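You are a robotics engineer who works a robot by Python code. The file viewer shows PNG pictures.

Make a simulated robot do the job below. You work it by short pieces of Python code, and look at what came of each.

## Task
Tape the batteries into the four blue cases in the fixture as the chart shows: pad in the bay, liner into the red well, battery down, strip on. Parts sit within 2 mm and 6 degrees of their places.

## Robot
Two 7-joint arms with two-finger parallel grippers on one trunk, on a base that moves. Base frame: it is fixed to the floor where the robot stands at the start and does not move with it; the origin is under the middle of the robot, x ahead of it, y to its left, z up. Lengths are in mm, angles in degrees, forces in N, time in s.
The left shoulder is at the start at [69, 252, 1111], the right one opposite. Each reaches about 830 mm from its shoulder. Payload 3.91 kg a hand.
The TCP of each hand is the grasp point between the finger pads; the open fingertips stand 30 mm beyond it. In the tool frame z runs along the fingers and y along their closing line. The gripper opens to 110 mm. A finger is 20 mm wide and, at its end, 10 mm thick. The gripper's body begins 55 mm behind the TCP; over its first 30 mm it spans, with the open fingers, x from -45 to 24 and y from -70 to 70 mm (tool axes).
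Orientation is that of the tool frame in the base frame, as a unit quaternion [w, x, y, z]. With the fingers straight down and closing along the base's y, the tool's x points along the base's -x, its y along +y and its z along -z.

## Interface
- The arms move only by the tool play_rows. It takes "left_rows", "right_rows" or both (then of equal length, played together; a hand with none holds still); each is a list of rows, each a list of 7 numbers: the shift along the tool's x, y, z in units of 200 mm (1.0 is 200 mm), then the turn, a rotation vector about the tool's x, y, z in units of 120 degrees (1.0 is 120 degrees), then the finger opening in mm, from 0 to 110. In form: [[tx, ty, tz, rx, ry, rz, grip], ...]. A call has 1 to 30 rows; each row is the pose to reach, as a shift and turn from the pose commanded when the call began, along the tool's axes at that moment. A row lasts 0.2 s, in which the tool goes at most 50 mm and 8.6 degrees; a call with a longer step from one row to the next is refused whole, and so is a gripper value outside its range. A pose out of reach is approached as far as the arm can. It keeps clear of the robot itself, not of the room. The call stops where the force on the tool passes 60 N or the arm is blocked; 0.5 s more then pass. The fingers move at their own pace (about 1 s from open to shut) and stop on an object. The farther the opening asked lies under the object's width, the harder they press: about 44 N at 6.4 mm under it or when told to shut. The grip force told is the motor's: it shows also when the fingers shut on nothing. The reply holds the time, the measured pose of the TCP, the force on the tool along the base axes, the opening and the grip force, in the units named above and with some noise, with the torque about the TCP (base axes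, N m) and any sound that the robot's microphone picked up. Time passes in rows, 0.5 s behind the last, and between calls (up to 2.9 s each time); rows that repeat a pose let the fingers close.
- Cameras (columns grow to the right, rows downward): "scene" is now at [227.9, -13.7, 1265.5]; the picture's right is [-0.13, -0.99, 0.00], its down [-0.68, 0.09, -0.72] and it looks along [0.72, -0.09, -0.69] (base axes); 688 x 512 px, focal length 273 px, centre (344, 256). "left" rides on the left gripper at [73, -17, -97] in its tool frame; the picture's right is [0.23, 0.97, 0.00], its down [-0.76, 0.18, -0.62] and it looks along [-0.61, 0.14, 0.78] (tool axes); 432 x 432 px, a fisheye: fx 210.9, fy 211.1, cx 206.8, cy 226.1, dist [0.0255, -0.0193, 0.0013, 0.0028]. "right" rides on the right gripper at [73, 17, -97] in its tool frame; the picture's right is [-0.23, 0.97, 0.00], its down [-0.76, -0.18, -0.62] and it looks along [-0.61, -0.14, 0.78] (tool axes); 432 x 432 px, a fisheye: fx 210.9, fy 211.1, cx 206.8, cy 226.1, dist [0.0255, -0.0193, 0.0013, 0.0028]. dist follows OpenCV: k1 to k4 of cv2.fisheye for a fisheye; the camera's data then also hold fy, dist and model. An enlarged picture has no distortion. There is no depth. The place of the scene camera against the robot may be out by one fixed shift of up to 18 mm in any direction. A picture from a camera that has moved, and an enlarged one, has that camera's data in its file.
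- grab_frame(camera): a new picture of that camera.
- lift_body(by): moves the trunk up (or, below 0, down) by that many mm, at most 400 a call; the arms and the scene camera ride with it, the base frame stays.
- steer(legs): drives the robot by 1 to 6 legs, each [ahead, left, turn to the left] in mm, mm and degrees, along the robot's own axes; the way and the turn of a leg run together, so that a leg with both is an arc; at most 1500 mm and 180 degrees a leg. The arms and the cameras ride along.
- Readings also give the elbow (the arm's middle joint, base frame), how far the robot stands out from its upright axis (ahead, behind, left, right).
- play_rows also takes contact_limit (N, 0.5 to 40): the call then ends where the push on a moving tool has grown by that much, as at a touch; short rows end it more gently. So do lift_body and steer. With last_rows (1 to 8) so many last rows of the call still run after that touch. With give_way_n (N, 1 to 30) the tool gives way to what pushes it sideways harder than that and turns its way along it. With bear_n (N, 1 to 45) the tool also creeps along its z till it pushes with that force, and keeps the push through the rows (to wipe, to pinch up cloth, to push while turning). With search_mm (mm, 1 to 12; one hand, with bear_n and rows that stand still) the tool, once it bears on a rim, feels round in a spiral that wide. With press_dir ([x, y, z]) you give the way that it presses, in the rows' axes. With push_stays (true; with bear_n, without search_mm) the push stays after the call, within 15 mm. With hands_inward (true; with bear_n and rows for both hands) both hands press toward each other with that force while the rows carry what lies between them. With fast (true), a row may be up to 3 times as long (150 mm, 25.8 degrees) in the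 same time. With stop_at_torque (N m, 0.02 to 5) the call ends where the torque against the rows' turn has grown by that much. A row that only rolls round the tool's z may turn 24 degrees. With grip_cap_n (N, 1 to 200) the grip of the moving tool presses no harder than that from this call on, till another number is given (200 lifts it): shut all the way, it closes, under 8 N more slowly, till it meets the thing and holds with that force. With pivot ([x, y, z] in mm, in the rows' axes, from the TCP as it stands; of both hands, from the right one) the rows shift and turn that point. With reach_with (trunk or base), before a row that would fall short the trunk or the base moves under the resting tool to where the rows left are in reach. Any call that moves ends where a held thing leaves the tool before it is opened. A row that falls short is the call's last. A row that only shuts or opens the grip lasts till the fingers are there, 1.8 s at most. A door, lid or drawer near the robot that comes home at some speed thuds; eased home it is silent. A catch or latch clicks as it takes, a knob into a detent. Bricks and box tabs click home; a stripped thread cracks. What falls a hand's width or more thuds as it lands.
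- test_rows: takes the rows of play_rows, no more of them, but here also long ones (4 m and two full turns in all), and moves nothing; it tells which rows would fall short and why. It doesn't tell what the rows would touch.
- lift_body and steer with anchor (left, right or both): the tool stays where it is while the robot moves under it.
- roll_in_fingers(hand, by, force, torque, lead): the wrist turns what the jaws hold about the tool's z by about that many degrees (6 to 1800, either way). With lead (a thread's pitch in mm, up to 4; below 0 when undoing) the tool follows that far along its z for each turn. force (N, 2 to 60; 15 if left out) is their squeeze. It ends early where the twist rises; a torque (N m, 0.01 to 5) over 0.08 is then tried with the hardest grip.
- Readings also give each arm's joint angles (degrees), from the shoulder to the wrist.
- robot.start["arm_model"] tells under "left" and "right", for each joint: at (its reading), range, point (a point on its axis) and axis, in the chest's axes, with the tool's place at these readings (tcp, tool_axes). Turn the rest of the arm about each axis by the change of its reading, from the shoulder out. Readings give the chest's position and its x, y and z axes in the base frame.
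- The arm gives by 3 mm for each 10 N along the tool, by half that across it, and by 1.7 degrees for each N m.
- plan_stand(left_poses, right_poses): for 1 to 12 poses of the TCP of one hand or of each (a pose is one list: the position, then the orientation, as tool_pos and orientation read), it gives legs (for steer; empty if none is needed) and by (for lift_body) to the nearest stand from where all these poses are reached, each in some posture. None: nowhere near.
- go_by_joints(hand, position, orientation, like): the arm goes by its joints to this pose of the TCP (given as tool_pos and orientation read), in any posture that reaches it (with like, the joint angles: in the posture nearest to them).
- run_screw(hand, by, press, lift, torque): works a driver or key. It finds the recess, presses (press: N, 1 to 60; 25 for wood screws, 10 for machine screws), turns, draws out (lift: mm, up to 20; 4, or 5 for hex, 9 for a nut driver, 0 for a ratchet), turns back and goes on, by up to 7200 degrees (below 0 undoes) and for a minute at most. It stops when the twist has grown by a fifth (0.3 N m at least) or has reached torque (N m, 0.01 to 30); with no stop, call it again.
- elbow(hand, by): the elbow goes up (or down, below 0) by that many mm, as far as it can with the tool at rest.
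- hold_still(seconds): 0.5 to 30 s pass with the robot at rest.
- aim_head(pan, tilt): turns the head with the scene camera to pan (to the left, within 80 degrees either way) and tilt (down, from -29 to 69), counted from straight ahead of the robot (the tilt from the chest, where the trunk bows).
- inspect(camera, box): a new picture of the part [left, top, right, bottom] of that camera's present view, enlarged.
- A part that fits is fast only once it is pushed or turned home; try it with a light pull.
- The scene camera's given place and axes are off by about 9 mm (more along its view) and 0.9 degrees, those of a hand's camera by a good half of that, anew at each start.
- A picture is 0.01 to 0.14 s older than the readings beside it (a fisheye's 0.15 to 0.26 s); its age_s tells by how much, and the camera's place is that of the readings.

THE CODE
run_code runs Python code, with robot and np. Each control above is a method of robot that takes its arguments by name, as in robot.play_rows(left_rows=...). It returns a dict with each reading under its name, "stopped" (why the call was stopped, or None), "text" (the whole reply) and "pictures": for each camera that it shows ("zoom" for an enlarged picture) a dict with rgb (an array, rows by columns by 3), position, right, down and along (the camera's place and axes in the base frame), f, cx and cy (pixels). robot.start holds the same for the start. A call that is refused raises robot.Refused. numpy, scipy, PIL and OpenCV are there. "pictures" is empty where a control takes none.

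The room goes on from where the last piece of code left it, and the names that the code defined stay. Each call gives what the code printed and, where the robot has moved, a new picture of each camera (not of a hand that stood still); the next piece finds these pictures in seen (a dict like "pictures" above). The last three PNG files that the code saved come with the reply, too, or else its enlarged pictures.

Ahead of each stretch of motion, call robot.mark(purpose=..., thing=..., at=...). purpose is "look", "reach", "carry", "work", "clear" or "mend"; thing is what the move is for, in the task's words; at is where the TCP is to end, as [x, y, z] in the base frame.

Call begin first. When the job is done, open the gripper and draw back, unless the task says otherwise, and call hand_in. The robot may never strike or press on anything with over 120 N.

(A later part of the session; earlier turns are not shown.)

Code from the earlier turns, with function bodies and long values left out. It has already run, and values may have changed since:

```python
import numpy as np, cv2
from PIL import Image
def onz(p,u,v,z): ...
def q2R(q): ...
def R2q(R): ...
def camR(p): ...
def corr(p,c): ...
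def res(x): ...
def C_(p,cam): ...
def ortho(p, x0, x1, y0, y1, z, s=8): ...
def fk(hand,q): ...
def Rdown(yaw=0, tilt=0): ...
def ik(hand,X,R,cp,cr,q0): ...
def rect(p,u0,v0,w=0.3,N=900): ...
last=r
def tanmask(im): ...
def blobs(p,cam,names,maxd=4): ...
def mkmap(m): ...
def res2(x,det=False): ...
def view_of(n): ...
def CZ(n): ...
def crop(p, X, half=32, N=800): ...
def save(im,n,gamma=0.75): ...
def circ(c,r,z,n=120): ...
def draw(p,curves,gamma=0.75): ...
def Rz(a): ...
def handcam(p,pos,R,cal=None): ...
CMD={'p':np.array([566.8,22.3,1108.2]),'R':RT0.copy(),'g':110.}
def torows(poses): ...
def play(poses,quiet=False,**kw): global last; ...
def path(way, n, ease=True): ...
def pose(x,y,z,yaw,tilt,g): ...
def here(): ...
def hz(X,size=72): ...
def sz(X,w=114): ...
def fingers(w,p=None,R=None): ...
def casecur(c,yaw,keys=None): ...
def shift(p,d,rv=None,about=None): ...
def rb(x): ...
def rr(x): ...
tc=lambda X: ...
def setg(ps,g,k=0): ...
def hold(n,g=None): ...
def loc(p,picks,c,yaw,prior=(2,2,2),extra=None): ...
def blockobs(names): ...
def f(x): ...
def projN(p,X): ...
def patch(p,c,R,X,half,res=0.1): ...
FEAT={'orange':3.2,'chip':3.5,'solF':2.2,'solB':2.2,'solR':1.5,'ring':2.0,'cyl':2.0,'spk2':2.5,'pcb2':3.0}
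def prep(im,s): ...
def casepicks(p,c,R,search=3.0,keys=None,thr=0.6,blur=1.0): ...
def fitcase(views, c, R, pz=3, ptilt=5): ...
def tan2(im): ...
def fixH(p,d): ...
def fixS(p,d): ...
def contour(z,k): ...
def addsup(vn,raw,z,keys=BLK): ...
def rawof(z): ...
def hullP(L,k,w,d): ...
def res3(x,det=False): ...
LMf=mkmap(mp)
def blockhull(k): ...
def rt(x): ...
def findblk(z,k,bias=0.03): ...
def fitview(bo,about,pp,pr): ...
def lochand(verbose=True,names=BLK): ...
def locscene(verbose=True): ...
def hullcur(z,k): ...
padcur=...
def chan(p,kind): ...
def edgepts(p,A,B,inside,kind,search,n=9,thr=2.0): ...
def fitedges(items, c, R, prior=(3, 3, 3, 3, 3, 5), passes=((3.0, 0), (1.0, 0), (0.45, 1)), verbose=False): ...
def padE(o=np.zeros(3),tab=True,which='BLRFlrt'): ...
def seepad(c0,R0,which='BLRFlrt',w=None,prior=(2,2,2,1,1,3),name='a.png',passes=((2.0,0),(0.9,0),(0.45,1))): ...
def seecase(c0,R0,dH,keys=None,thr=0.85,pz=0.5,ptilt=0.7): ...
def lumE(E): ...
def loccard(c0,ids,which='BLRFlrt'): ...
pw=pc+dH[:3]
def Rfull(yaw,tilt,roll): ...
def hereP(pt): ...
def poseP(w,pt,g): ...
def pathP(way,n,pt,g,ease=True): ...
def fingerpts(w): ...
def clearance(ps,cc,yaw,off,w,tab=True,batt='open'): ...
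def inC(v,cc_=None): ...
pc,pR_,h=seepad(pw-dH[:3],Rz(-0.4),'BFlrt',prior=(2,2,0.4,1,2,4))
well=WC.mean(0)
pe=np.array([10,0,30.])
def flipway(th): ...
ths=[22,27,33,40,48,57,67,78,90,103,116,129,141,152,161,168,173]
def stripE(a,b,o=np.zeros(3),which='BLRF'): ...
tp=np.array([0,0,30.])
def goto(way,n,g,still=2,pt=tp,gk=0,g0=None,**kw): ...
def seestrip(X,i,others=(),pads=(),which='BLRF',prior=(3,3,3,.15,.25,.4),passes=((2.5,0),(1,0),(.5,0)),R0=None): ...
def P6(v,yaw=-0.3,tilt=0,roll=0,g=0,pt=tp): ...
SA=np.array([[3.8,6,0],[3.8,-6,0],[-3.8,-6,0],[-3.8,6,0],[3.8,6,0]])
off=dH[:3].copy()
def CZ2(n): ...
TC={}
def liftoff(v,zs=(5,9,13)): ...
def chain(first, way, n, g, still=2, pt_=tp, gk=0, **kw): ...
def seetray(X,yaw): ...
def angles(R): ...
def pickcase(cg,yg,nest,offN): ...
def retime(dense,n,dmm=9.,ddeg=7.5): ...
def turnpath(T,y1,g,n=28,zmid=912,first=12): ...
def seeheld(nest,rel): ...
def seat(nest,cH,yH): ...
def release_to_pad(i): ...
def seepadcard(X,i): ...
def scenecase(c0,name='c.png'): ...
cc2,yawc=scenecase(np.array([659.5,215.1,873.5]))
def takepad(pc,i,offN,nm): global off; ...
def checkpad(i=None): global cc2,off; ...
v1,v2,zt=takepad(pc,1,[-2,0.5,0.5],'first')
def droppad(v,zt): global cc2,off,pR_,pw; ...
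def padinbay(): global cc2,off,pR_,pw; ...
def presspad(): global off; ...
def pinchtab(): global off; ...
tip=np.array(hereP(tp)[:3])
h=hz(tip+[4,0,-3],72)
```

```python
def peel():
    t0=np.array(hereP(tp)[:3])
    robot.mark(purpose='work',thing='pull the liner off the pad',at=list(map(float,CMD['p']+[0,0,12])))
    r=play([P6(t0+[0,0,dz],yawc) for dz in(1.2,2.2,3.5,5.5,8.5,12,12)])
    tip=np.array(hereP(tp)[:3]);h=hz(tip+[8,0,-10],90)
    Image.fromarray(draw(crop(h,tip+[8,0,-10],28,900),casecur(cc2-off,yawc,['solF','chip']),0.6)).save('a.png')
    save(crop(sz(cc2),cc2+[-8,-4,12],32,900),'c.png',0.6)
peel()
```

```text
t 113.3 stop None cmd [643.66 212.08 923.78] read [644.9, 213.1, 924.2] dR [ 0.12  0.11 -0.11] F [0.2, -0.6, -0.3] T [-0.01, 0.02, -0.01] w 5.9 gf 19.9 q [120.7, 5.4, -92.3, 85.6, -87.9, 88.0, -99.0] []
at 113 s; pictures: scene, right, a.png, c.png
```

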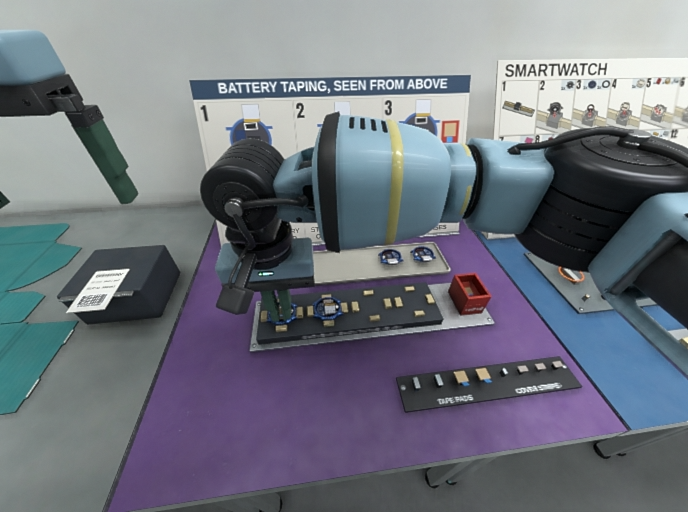

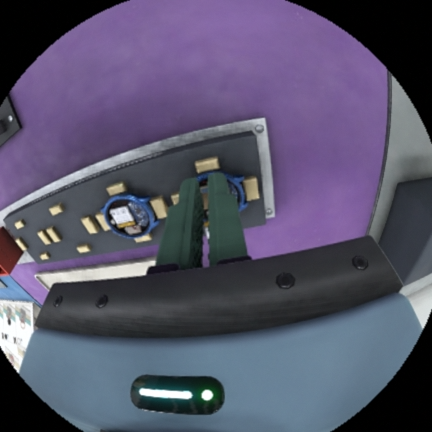

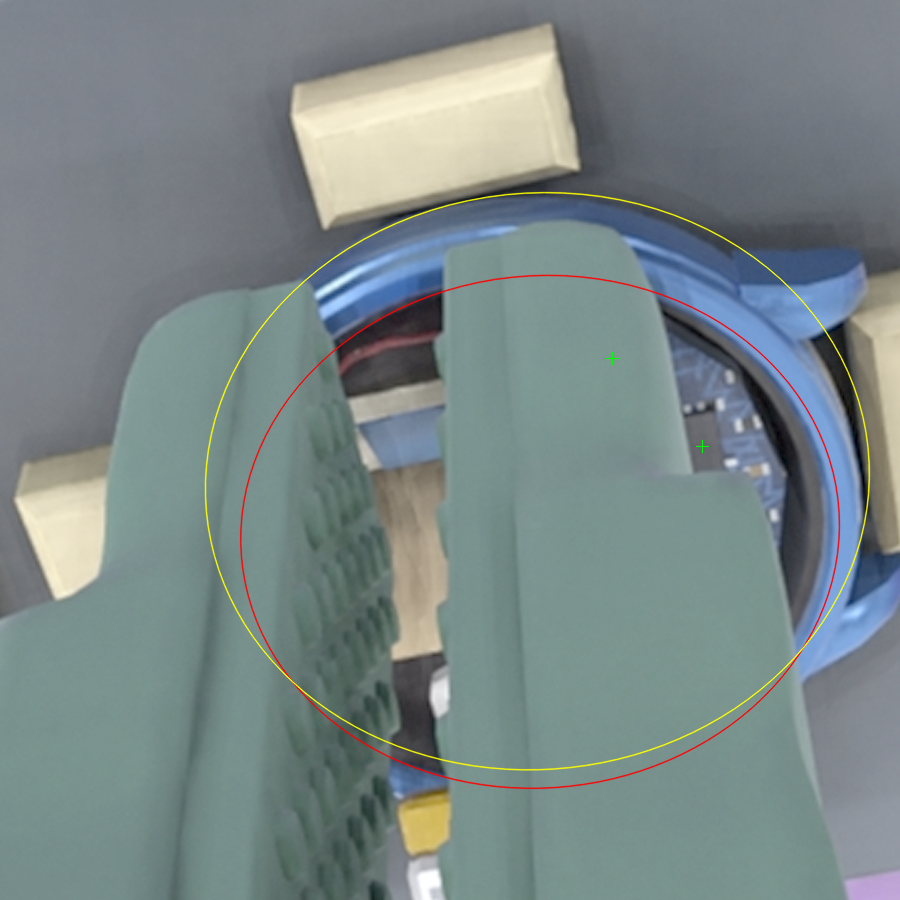

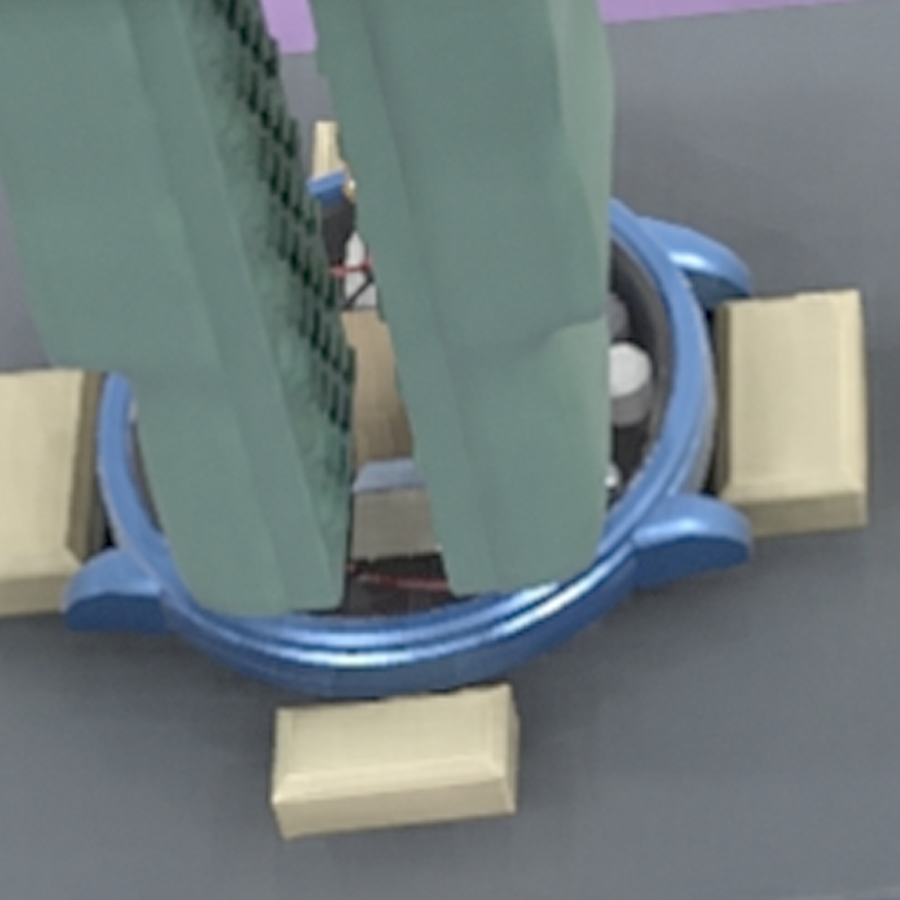

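```python
def towell(dx=0):
    t0=np.array(hereP(tp)[:3]);T=np.array([649+dx,-100.5,908.]);L=lambda a:(t0+(T-t0)*a)[:2]
    robot.mark(purpose='carry',thing='liner into the red well',at=list(map(float,T+[0,0,30])))
    n=int(9+abs(T[1]-t0[1])/50)
    goto([[t0[0],t0[1]-0.12*(t0[1]-T[1]),914,yawc,0,0],[T[0],-45,931,-0.5,0,0],[T[0],-94,927,-0.5,0,0],[*T,-0.5,0,0]],n,0,still=1)
    if last['right_gripper_width']<4: print('liner lost?')
    save(crop(sz(well),well+[0,0,0],40,700),'b.png',0.6)
    play(hold(2,12))
towell()
dS=locscene();s_=fixS(sz(cc2),dS);save(crop(s_,cc2+[0,0,8],30,900),'c.png',0.7)
def padbyscene(s_):
    global cc2,yawc
    ps_=casepicks(s_,cc2,Rz(yawc),3,blur=2,keys=[k for k in FEAT if k!='orange'],thr=.75);cc,Rc,e,sd=fitcase([(s_,ps_,0.2)],cc2,Rz(yawc),pz=0.1,ptilt=.3);print('case',cc,e,round(sd,2),len(ps_))
    pq=fitedges([(s_,lumE(padE(which='BLRF')))],cc+[-3.8,-3.9,5.1],Rz(e[2]),prior=(3,3,.01,.01,.01,4),passes=((1.5,0),(.8,0),(.45,1)));print('pad in case',Rz(-e[2])@(pq[0]-cc),'turn',pq[2][2]-e[2])
    cc2=cc;yawc=e[2]
padbyscene(s_)
save(crop(sz(well),well+[0,0,0],40,700),'a.png',0.6)
```

```text
t 116.7 stop None cmd [ 649.  -100.5  938. ] read [650.0, -100.7, 936.9] dR [-0.11  0.    0.16] F [-0.8, 0.2, 0.3] T [0.03, 0.03, -0.03] w 5.9 gf 19.7 q [125.0, 53.9, -93.8, 109.1, -86.6, 89.8, -124.6] []
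t 117.5 stop None cmd [ 649.  -100.5  938. ] read [649.9, -100.6, 936.9] dR [-0.11  0.    0.16] F [-0.4, -0.9, 0.5] T [-0.01, -0.02, 0.0] w 11.7 gf 0.1 q [125.0, 53.9, -93.8, 109.1, -86.6, 89.8, -124.6] [('left_mean force', [-0.14, -0.18, 0.29]), ('right_mean force', [0.1, 0.11, -0.26])]
scene off [ 1.43  0.52 -5.51 -0.08 -0.01  0.01] 14 rms 0.37
case [659.47 215.17 873.5 ] [ 0.05 -0.11 -0.79] 0.66 7
pad in case [-3.84 -3.47  5.1 ] turn 0.1801369124347798
at 118 s; pictures: scene, right, b.png, c.png, a.png
```

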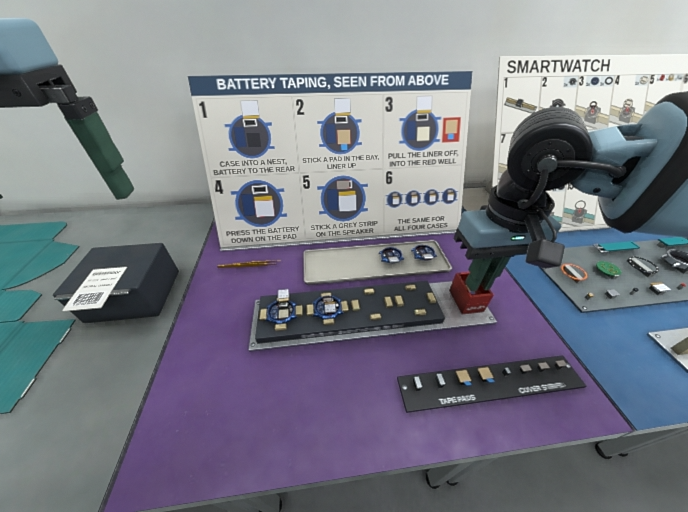

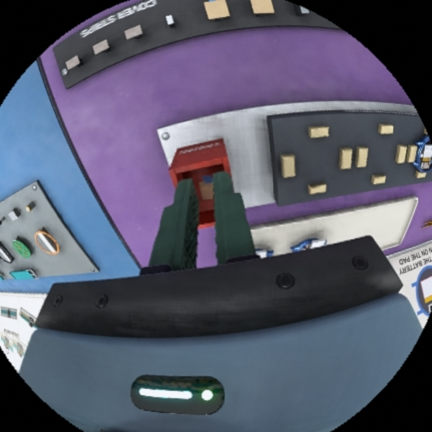

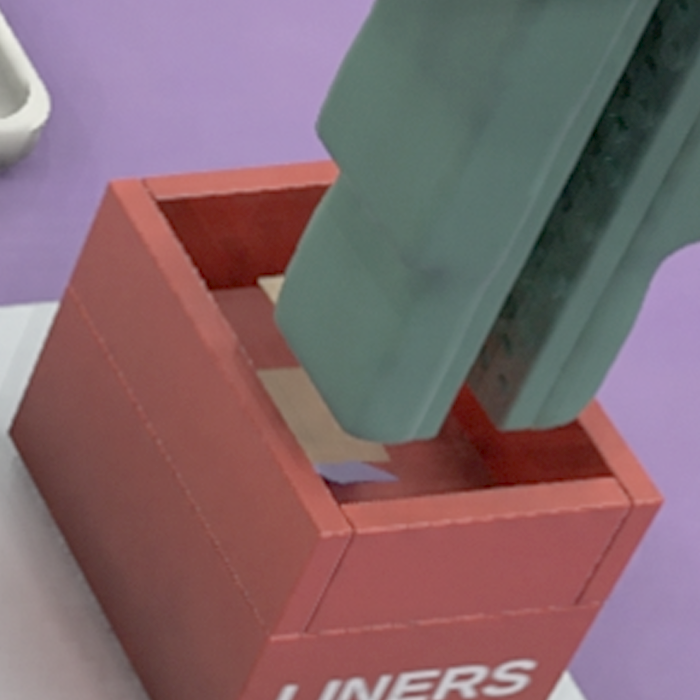

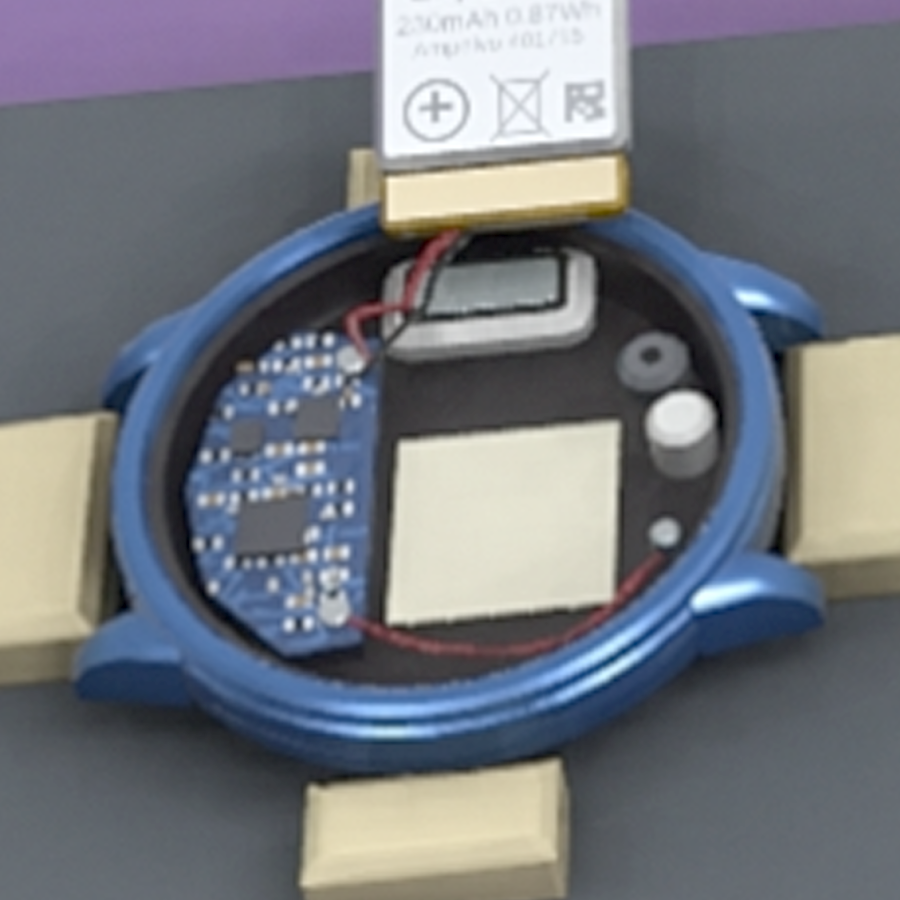

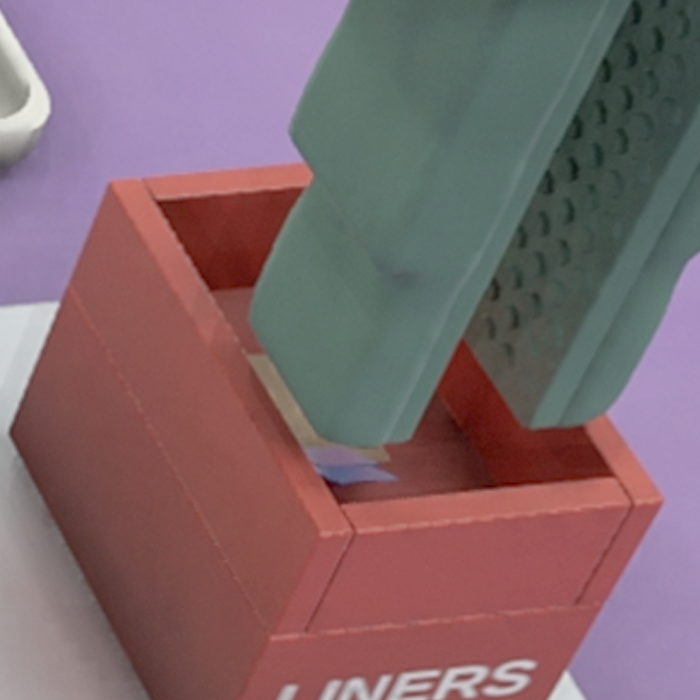

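```python
def behind(offN,nm):
    global off,cc2,yawc
    off=np.array(offN,float);h0=hereP(pe);E=inC([39,-3.9,13])
    robot.mark(purpose='reach',thing='battery of the '+nm+' case, from behind',at=list(map(float,inC([55,-3.9,38]))))
    dy=E[1]-h0[1];n=int(9+dy/55)
    goto([[h0[0]+8,h0[1]+min(25,dy*.2),h0[2]+11,-0.6,2,0],[*inC([39,-3.9-min(26,dy*.2),38]),yawc,13,0],[*E,yawc,15,0]],n,0,pt=pe,gk=2)
    dH=lochand();off=dH[:3].copy()
    cc,Rc,h=seecase(cc2,Rz(yawc),dH,keys=[k for k in FEAT if k!='orange'],thr=0.8,pz=0.2,ptilt=0.3)
    if np.linalg.norm(cc-cc2)<1.2: cc2=np.array([cc[0],cc[1],873.5])
    v=Rz(-yawc)@(CMD['p']+CMD['R']@pe+off-cc2);print('edge in case',v);return v
def flip():
    global off
    ps=[poseP([*inC([35.5,-3.9,12]),yawc,15,0],pe,0)]+[poseP(flipway(t),pe,0) for t in ths]
    robot.mark(purpose='work',thing='swing the battery over onto the pad',at=list(map(float,ps[-1][0])))
    r=play(ps,contact_limit=3)
    if r['stopped']: raise RuntimeError('stopped')
    robot.mark(purpose='work',thing='press the battery down on the pad',at=list(map(float,CMD['p']-[0,0,2])))
    r=play([poseP([*inC([-5.2,-3.9,z]),yawc,-9.5,0],pe,0) for z in(9.4,7.5,5.3,3.2,1.6,1.6,1.6,1.6,1.6)])
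    dH=lochand();print('edge in case',Rz(-yawc)@(CMD['p']+CMD['R']@pe+dH[:3]-cc2))
    h=fixH(hz(cc2+[0,0,8],80),dH);save(crop(h,cc2+[0,0,8],28,800),'a.png',0.7)
v=behind([-1.8,0,0],'first')
if abs(v[0]-39)<2.5 and abs(v[1]+3.9)<2.5 and abs(v[2]-13)<2.5: flip()
save(crop(sz(well),well+[0,0,-5],36,700),'b.png',0.6)
```

```text
t 120.8 stop None cmd [717.63 210.49 912.89] read [719.4, 210.5, 912.2] dR [ 0.25 -0.3   0.06] F [-0.5, -0.6, 0.9] T [0.03, -0.02, -0.02] w 0.2 gf 0.1 q [118.6, -6.3, -91.6, 46.5, -77.3, 97.0, -126.0] [('left_mean force', [-0.27, 0.51, -0.1]), ('right_mean force', [-0.12, 0.23, -0.38])]
hand off [-1.86  0.27 -0.27  0.3  -0.04  0.07] ['n1L', 'n1F', 'n2L', 'n2F', 'n2B', 'n3L', 'n3R', 'n3F', 'n3B', 'n4L', 'n4B'] rms 0.50
case [659.8  215.09 873.37] [-0.04  0.04 -1.02] 1.31 {'chip': 0.83, 'solF': 0.84, 'solB': 0.9, 'solR': 0.94, 'ring': 0.93, 'cyl': 0.95, 'pcb2': 0.86}
edge in case [38.6  -3.56 12.73]
t 124.8 stop None cmd [661.85 210.92 916.04] read [662.6, 210.3, 916.7] dR [-0.06  0.13  0.09] F [-0.4, 0.5, 0.3] T [-0.02, 0.01, 0.0] w 0.2 gf 0.0 q [124.2, 5.8, -97.3, 89.0, -94.1, 82.4, -95.6] []
t 126.7 stop None cmd [661.32 210.92 906.61] read [662.0, 211.5, 912.8] dR [-0.04 -0.02 -0.14] F [0.1, -1.9, 12.4] T [-0.03, 0.04, -0.01] w 0.2 gf 0.1 q [123.8, 5.8, -97.5, 89.1, -94.6, 82.1, -95.4] [('left_mean force', [-0.23, 0.26, -0.12]), ('right_mean force', [-0.01, -1.45, 12.24])]
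hand off [-1.84 -0.16  6.41 -0.02 -0.03  0.03] ['n1L', 'n1F', 'n2L', 'n2F', 'n3L'] rms 0.27
edge in case [-5.17 -4.33  8.29]
at 127 s; pictures: scene, right, a.png, b.png
```

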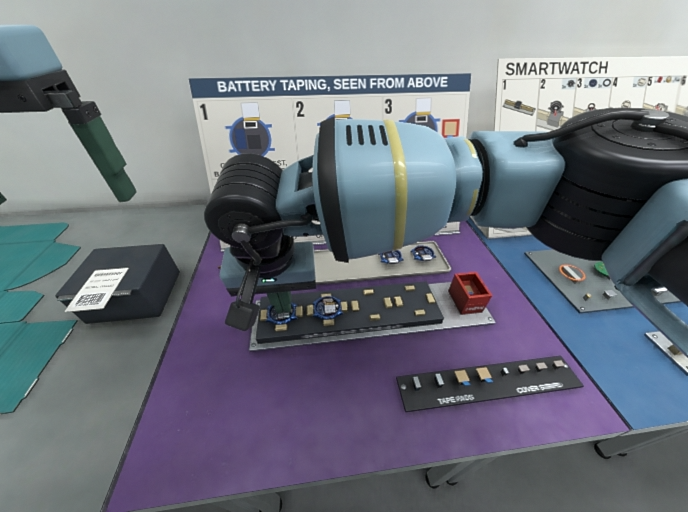

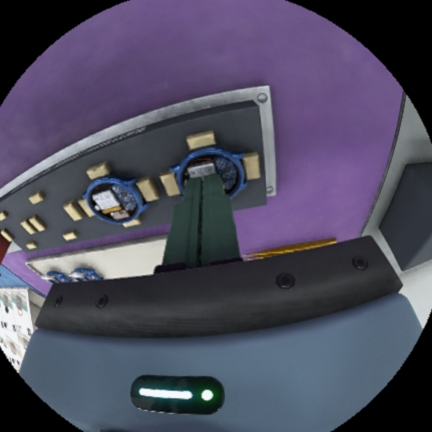

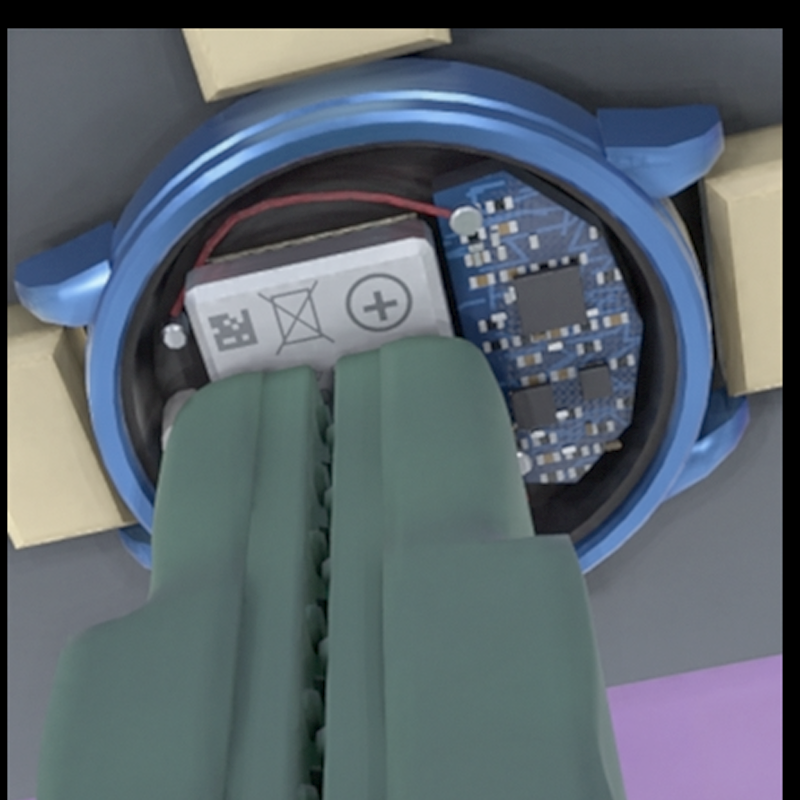

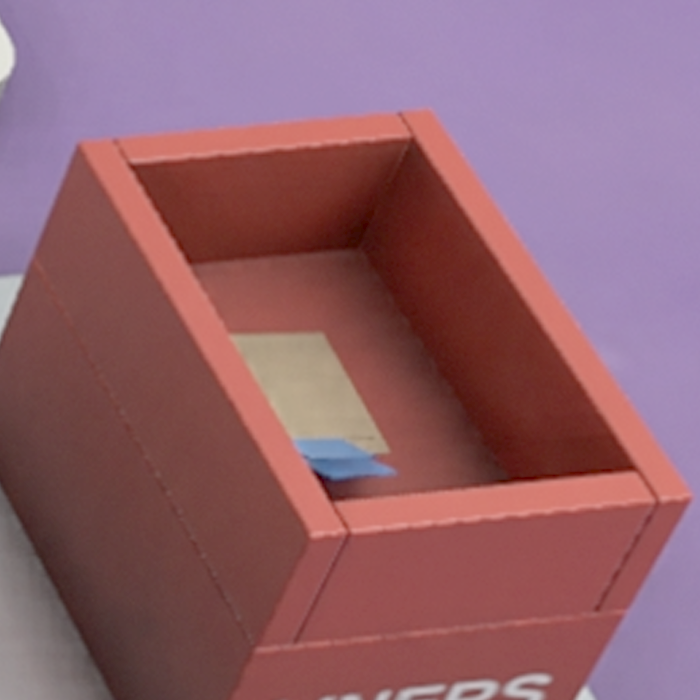

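```python
def tostrip(i,pads):
    X=LMf[f'st{i+1}']-np.array([-0.7,1.2,1.1])
    robot.mark(purpose='reach',thing='grey strip',at=list(map(float,X+[0,0,29.2])))
    first=[poseP([*inC([-5.2,-3.9,z]),yawc,-9.5,0],pe,0) for z in(5,10.5)]
    t0=inC([4.6,-3.9,12]);L=lambda a:(t0+(X-t0)*a)[:2];n=int(8+np.linalg.norm(X-t0)/55)
    chain(first,[[*L(.06),900,yawc,-8,0],[*L(.4),909,-0.6,-4,0],[*L(.95),889,-0.4,0,0],[X[0],X[1],X[2]+5,-0.3,0,0]],n,19,gk=2)
    others=[j for j in range(4) if j>i+1]
    return seestrip(X,i,others=others,pads=pads,prior=(3,3,1.0,.15,.25,.4))
sc_,sR,h=tostrip(1,(2,3))
def scenecase(c0,name='c.png',y0=-0.4):
    dS=locscene();s_=fixS(sz(c0),dS);ps_=casepicks(s_,c0,Rz(y0),3,blur=2,thr=.75,keys=[k for k in FEAT if k!='orange'])
    cc,Rc,e,sd=fitcase([(s_,ps_,0.2)],c0,Rz(y0),pz=0.1,ptilt=.3);print('case by scene',cc,e,round(sd,2),len(ps_))
    save(crop(s_,c0+[0,0,8],32,900),name,0.7);return cc,e[2]
cc2,yawc=scenecase(cc2)
```

```text
t 130.4 stop None cmd [ 528.69 -123.95  901.71] read [530.1, -123.8, 901.8] dR [ 0.11 -0.   -0.39] F [-0.3, 0.0, 0.7] T [-0.01, 0.03, 0.0] w 19.3 gf 0.1 q [124.9, 70.2, -100.6, 134.5, -92.0, 84.9, -115.4] [('left_mean force', [-0.02, -0.52, -0.38]), ('right_mean force', [0.22, -0.22, -0.11])]
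strip [ 528.85 -124.48  866.95] [-0.24 -0.07 -0.2 ] (198, 0.023) strip - tips [ 0.15 -0.53 -4.76]
scene off [ 0.35  0.59 -1.65 -0.07  0.   -0.01] 14 rms 0.36
case by scene [658.96 215.22 873.5 ] [ 0.04 -0.13 -0.96] 0.65 8
at 130 s; pictures: scene, right, a.png, c.png
```

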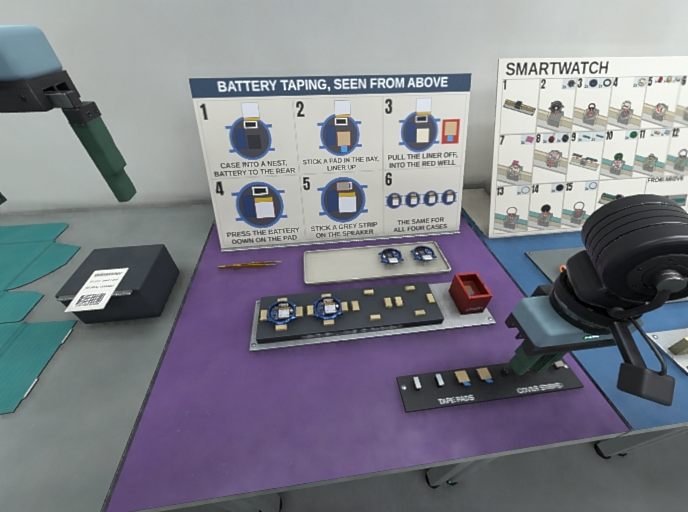

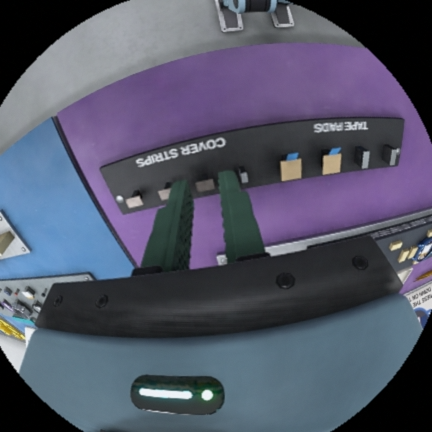

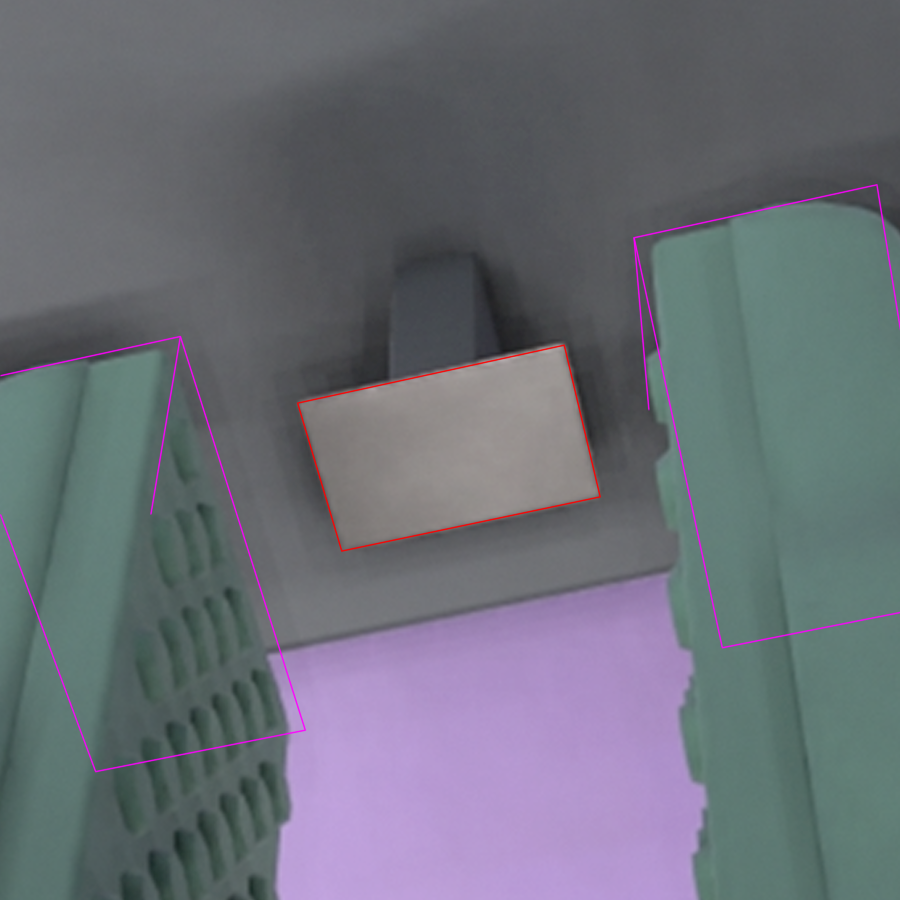

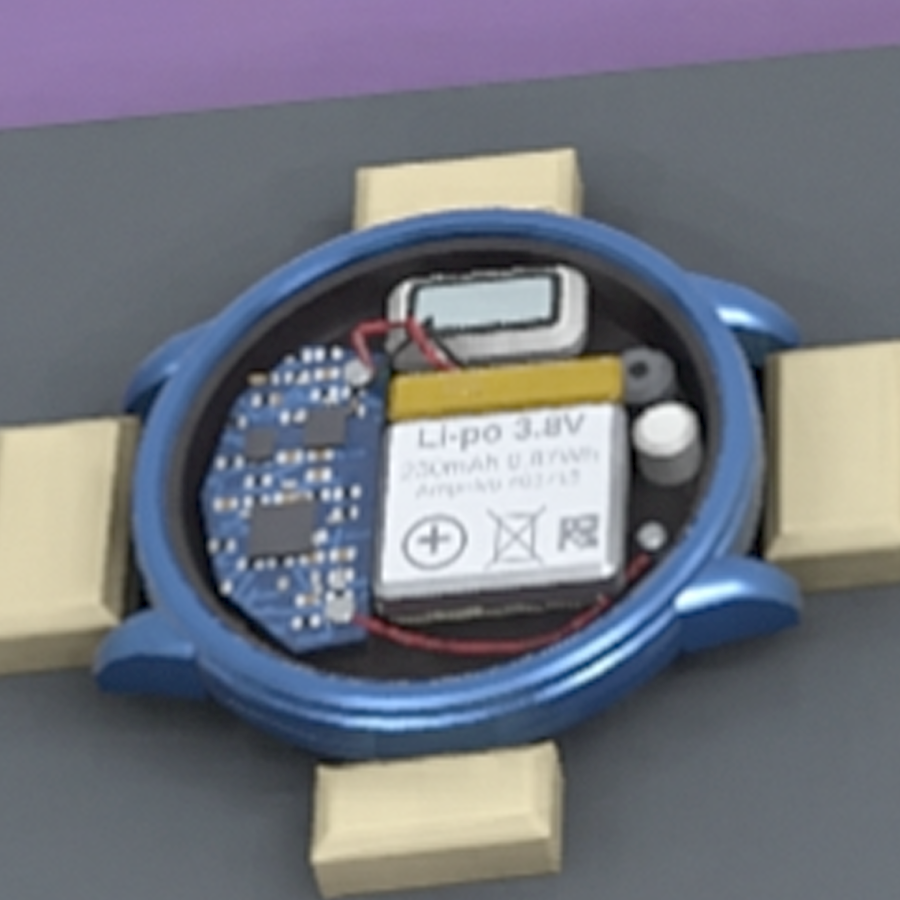

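```python
def stripinhand():
    tip=np.array(hereP(tp)[:3]);R0=Rz(hereP(tp)[3]);X=tip+[-0.2,0,1.0];h=hz(X,72);xs=[]
    for k in 'BF':
        A,B,I=[R0@v+X for v in stripE(3.8,3.5,which=k)[0][:3]];pts_,sp=edgepts(h,A,B,I,'red',1.3,thr=1.0)
        if pts_: xs.append(np.median([(R0.T@(onz(h,*uv,X[2])-X))[0] for uv in pts_]))
    print('strip edges',xs);Image.fromarray(draw(crop(h,X,12,700),[(SA@R0.T+X,(255,0,0))],0.55)).save('c.png')
    return np.array([-0.2+(np.mean(xs) if len(xs)==2 and abs(xs[0]-xs[1]-7.6)<.6 else 0),0,1.0])
def takestrip(sc_,offN,nm):
    global off,SIH
    G=sc_+[0.2,0,-0.9]
    r=play([P6(G+[0,0,dz],g=19) for dz in(3.2,1,0)]+[P6(G,g=0)]*2,grip_cap_n=10)
    if not 10.5<r['right_gripper_width']<12.6: raise RuntimeError('width')
    SIH=stripinhand();off=np.array(offN,float);T=inC([13.5-SIH[0],-0.65,14])
    robot.mark(purpose='carry',thing='grey strip onto the speaker of the '+nm+' case',at=list(map(float,T+[0,0,25.6])))
    L=lambda a:(G+(T-G)*a)[:2];n=int(7+np.linalg.norm(T-G)/50)
    chain([P6(G+[0,0,dz]) for dz in(1.5,5)],[[*L(.06),889,-0.3,0,0],[*L(.5),912,(yawc-.3)/2,0,0],[*L(.94),899,yawc,0,0],[*T,yawc,0,0]],n,0)
    return checkstrip()
def checkstrip():
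    global off,cc2
    dH=lochand();off=dH[:3].copy();tip=np.array(hereP(tp)[:3])
    cc,Rc,h=seecase(cc2,Rz(yawc),dH,keys=['chip','solF','solR','cyl','pcb2'],thr=0.8,pz=0.15,ptilt=0.3)
    if np.linalg.norm(cc-cc2)<1.2: cc2=np.array([cc[0],cc[1],873.5])
    v=Rz(-yawc)@(tip+SIH+off-cc2);zt=tip[2]+off[2]-cc2[2];print('strip in case',v,'tips z',zt)
    Image.fromarray(draw(crop(h,cc2+[8,0,9],22,900),[(SA@Rz(yawc).T+tip+SIH+off,(255,0,0))],0.6)).save('b.png');return v,zt
def dropstrip(v,zt):
    tip=np.array(hereP(tp)[:3]);T=tip+[0.8*(13.6-v[0]),0.8*(-0.65-v[1]),9.8-zt]
    play([P6(T+[0,0,dz],yawc) for dz in(2,0.6,0,0,0)])
    v,zt=checkstrip()
    if abs(v[0]-13.6)>0.7 or abs(v[1]+0.65)>0.6 or zt>10.6: print('not yet');return v,zt
    play(hold(3,16));dH=lochand(False)
    h=fixH(hz(cc2+[12,0,8],72),dH)
    Image.fromarray(draw(crop(h,cc2+[10,0,8],16,900),[((SA+[13.4,-0.5,8.3])@Rz(yawc).T+cc2,(255,0,0))],0.6)).save('a.png')
v,zt=takestrip(sc_,[-1.6,0.2,0.4],'first')
```

```text
t 132.2 stop None cmd [ 529.05 -124.48  896.05] read [530.1, -123.7, 895.7] dR [ 0.    0.11 -0.39] F [0.0, -0.3, 1.4] T [-0.02, -0.01, 0.0] w 11.3 gf 16.5 q [124.1, 70.2, -101.0, 134.4, -93.0, 84.4, -115.3] [('left_mean force', [0.11, -0.22, -0.37]), ('right_mean force', [-0.29, -0.64, -0.19])]
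strip edges [np.float64(4.316819130358288), np.float64(-3.3519586902213088)]
t 135.9 stop None cmd [673.76 214.15 917.1 ] read [674.0, 214.8, 916.9] dR [-0.23 -0.11 -0.19] F [-0.9, 0.5, -0.1] T [0.02, 0.02, 0.01] w 11.3 gf 17.0 q [123.4, 3.2, -95.8, 78.1, -84.9, 85.6, -104.4] [('left_mean force', [0.23, -0.06, -0.49]), ('right_mean force', [-0.25, 0.94, 0.16])]
hand off [-1.77  0.46  0.31 -0.19 -0.1  -0.18] ['n1L', 'n1F', 'n2L', 'n2F', 'n3L', 'n3F', 'n3B', 'n4B'] rms 0.33
case [658.88 215.14 873.47] [ 0.05  0.05 -1.17] 1.15 {'chip': 0.94, 'solF': 0.93, 'solR': 0.87, 'cyl': 0.96}
strip in case [13.4  -0.3  14.92] tips z 13.91612952153514
at 136 s; pictures: scene, right, c.png, b.png
```

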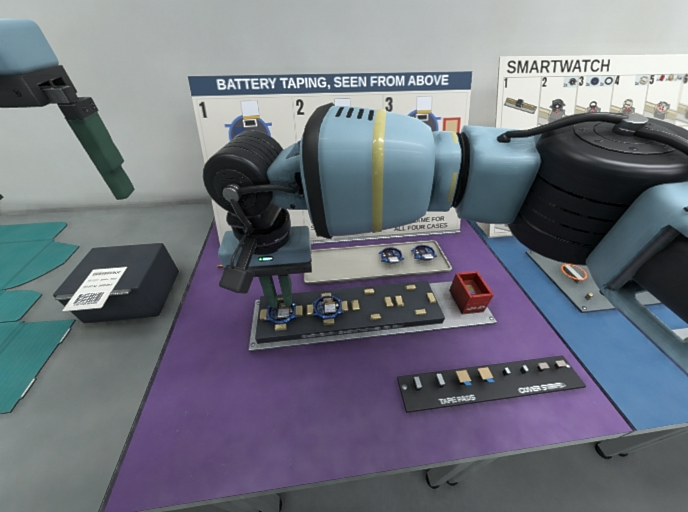

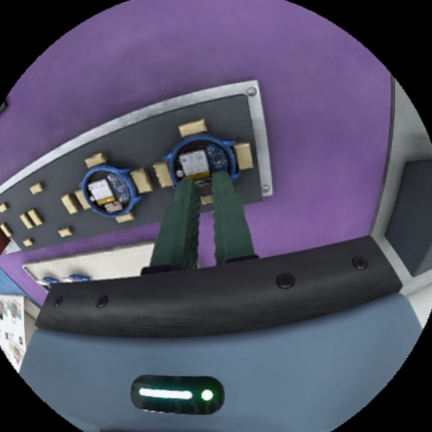

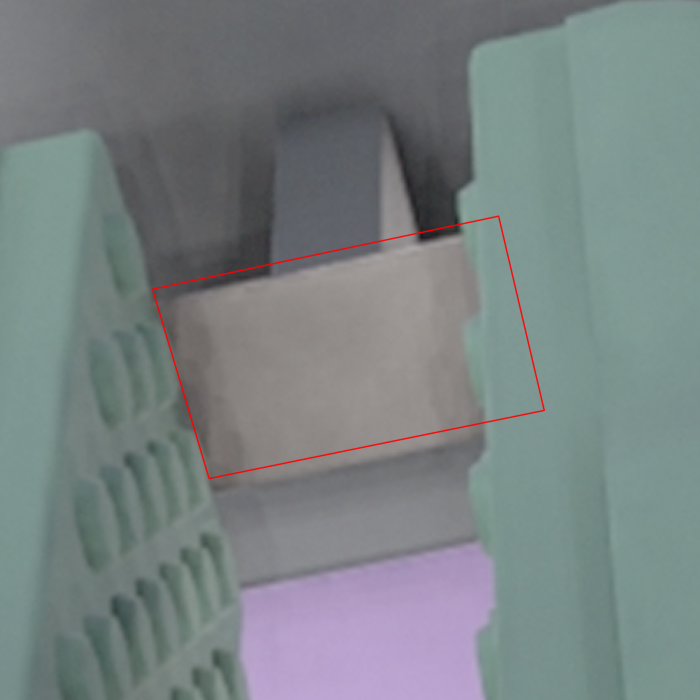

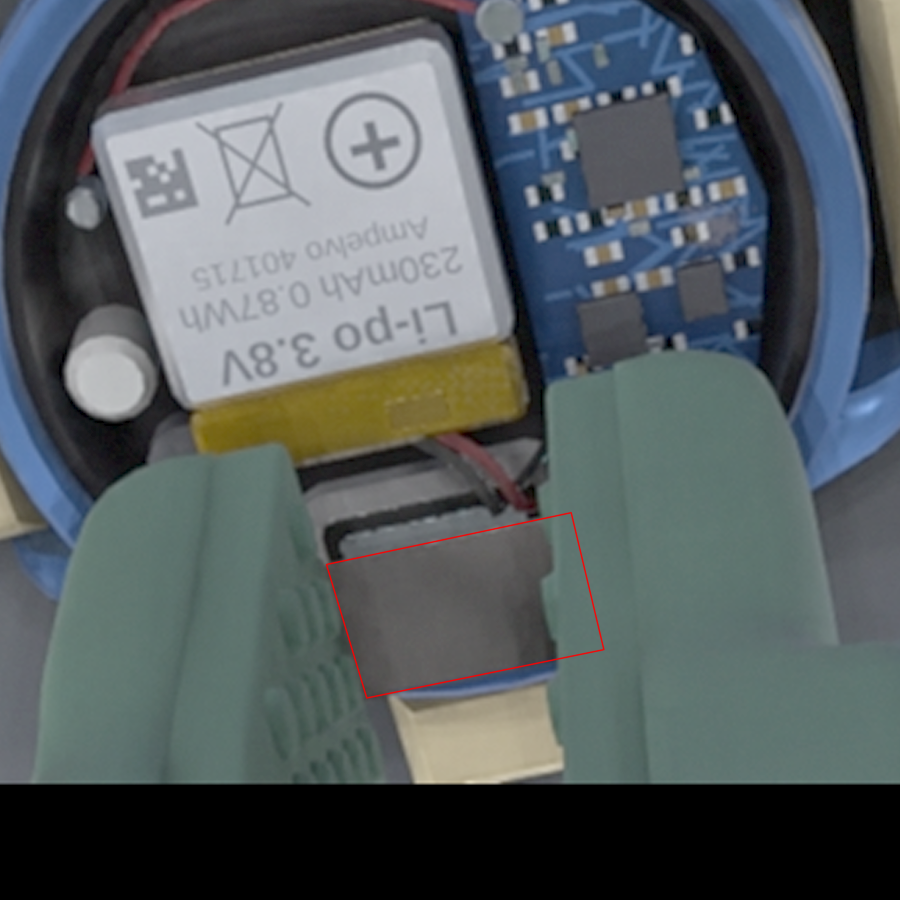

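```python
print(dropstrip(v,zt))
```

```text
t 137.0 stop None cmd [673.92 213.87 912.99] read [674.8, 215.6, 912.4] dR [-0.23 -0.11 -0.19] F [0.1, 0.3, 0.1] T [-0.01, 0.0, 0.0] w 11.3 gf 16.3 q [123.0, 3.2, -96.0, 78.2, -85.2, 85.2, -104.4] [('left_mean force', [-0.11, 0.09, 0.08]), ('right_mean force', [-0.09, -0.27, -0.21])]
hand off [-2.06  0.32 -0.03 -0.09 -0.13 -0.18] ['n1L', 'n1F', 'n2L', 'n2F', 'n3L', 'n3R', 'n3F', 'n3B', 'n4B'] rms 0.39
case [658.91 215.14 873.46] [ 0.05  0.06 -1.21] 1.18 {'chip': 0.94, 'solF': 0.93, 'solR': 0.85, 'cyl': 0.95}
strip in case [13.25 -0.73 10.46] tips z 9.455031999834318
t 138.0 stop None cmd [673.92 213.87 912.99] read [674.8, 215.6, 912.4] dR [-0.23 -0.11 -0.19] F [1.0, 0.4, 0.2] T [0.01, 0.0, -0.01] w 16.3 gf 0.1 q [123.0, 3.2, -96.0, 78.2, -85.2, 85.2, -104.4] [('left_mean force', [0.33, 0.13, -0.1]), ('right_mean force', [0.05, 0.13, -0.16])]
None
at 138 s; pictures: scene, right, b.png, a.png
```

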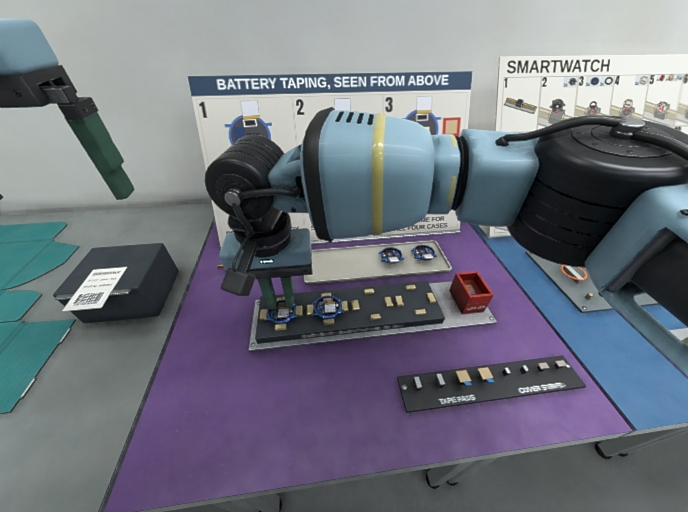

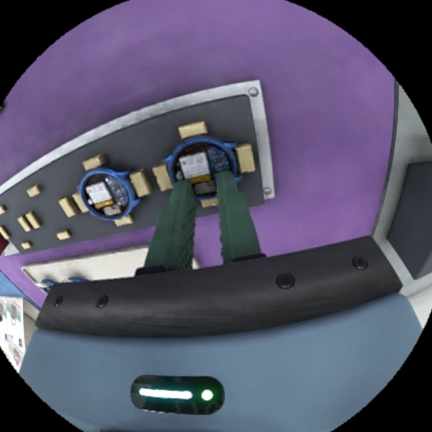

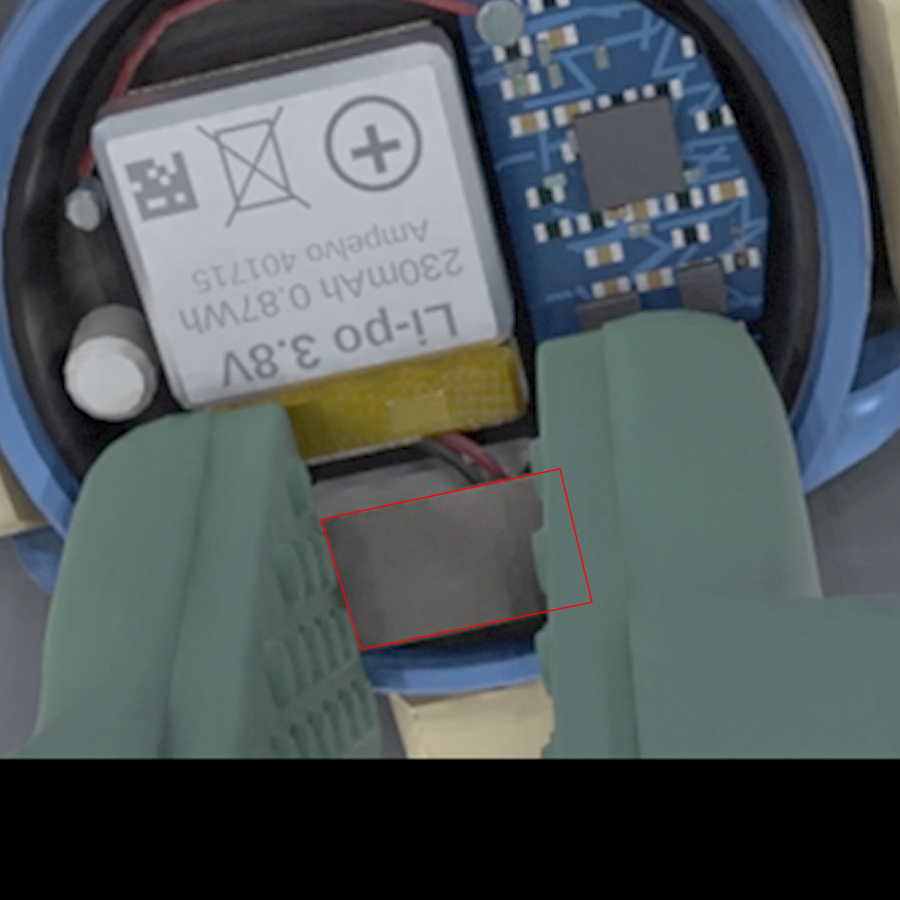

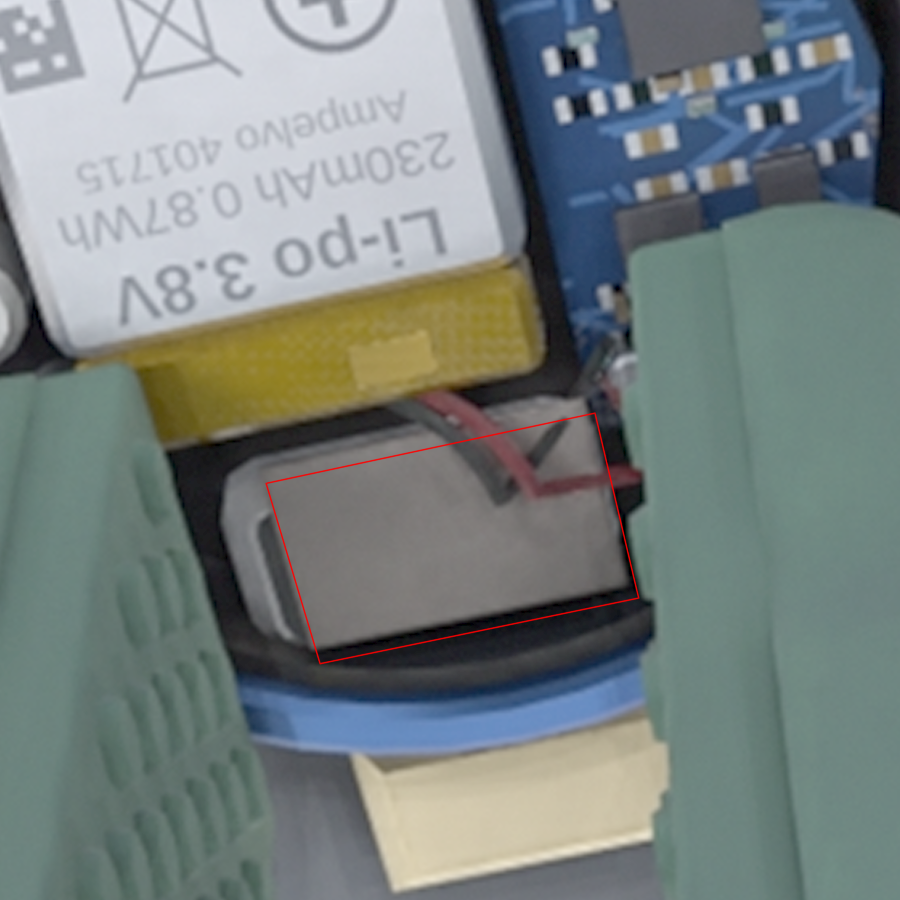

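```python
def pressstrip():
    pt=np.array([10,-18,30.]);h0=hereP(pt)
    way=[h0,[*inC([5.5,-14.5,12.5]),yawc,-7,5],[*inC([11.8,-3.7,13]),yawc,-20,12],[*inC([12.1,-2.8,9.3]),yawc,-22,13]]
    ps=pathP(way,8,pt,16)
    pr=[poseP([*inC([12.1,-2.8,z]),yawc,-22,13],pt,16) for z in(7.8,6,4,2,0.6,0.6,0.6,0.6,0.6)]
    robot.mark(purpose='work',thing='press the grey strip onto the speaker',at=list(map(float,pr[0][0])))
    r=play(ps+pr)
    dH=lochand();print('corner in case frame',Rz(-yawc)@(CMD['p']+CMD['R']@pt+dH[:3]-cc2))
    h=fixH(hz(cc2+[8,0,8],72),dH);Image.fromarray(draw(crop(h,cc2+[8,0,8],20,700),fingers(16,CMD['p']+dH[:3])+[((SA+[13.4,-0.5,8.3])@Rz(yawc).T+cc2,(255,0,0))],0.6)).save('b.png')
    return [poseP([*inC([12.1,-2.8,z]),yawc,-22,13],pt,16) for z in(5,11)],r
def tocase(first,k,nm):
    ct,yt=TC[k];X=ct-np.array([-2.8,0.3,0.0])
    robot.mark(purpose='reach',thing=nm+' blue case in the tray',at=list(map(float,X+[0,0,37.7])))
    t0=first[-1][0]+first[-1][1]@tp;L=lambda a:(t0+(X-t0)*a)[:2];n=int(8+np.linalg.norm(X-t0)/50)
    chain(first,[[*L(.1),905,yawc,-17,10],[*L(.5),912,-0.5,-8,5],[*L(.96),893,-0.2,-1,0.5],[X[0],X[1],X[2]+17,-0.1,0,0]],n,50)
    return seetray(X,yt)
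first,r=pressstrip()
if r['right_mean force'][2]>7:
    cg,yg=tocase(first,'3','third')
    scenecase(cc2)
```

```text
t 141.5 stop None cmd [671.23 222.29 908.93] read [672.4, 223.5, 914.8] dR [-0.15 -0.51 -0.23] F [0.0, -1.0, 11.3] T [-0.15, -0.04, 0.0] w 15.8 gf 0.1 q [123.0, 11.0, -99.6, 99.9, -111.3, 69.2, -81.9] [('left_mean force', [-0.02, -0.02, 0.12]), ('right_mean force', [-0.59, -0.97, 11.18])]
hand off [-1.44 -0.35  5.44 -0.14 -0.17 -0.17] ['n1L', 'n1F', 'n2L', 'n2F', 'n3L'] rms 0.33
corner in case frame [12.73 -3.46  6.07]
t 145.0 stop None cmd [788.78  -0.74 901.3 ] read [789.3, -0.8, 900.8] dR [ 0.   -0.   -0.13] F [0.1, 0.4, 0.2] T [0.03, -0.04, -0.03] w 49.8 gf 0.0 q [121.8, 23.6, -98.8, 67.4, -84.7, 83.9, -136.5] [('left_mean force', [-0.16, 0.47, 0.04]), ('right_mean force', [0.07, -0.05, -0.18])]
case [789.15  -1.   854.62] [  -0.02    0.28 -179.86] 1.23 {'orange': 0.96, 'solF': 0.79, 'solB': 0.79, 'solR': 0.96, 'ring': 0.8, 'cyl': 0.86, 'pcb2': 0.77} case - tips [  0.37  -0.26 -16.68]
scene off [ 0.39  0.52 -2.32 -0.09 -0.02  0.01] 14 rms 0.36
case by scene [658.77 215.4  873.5 ] [ 0.04 -0.09 -0.88] 0.72 7
at 145 s; pictures: scene, right, b.png, a.png, c.png
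```

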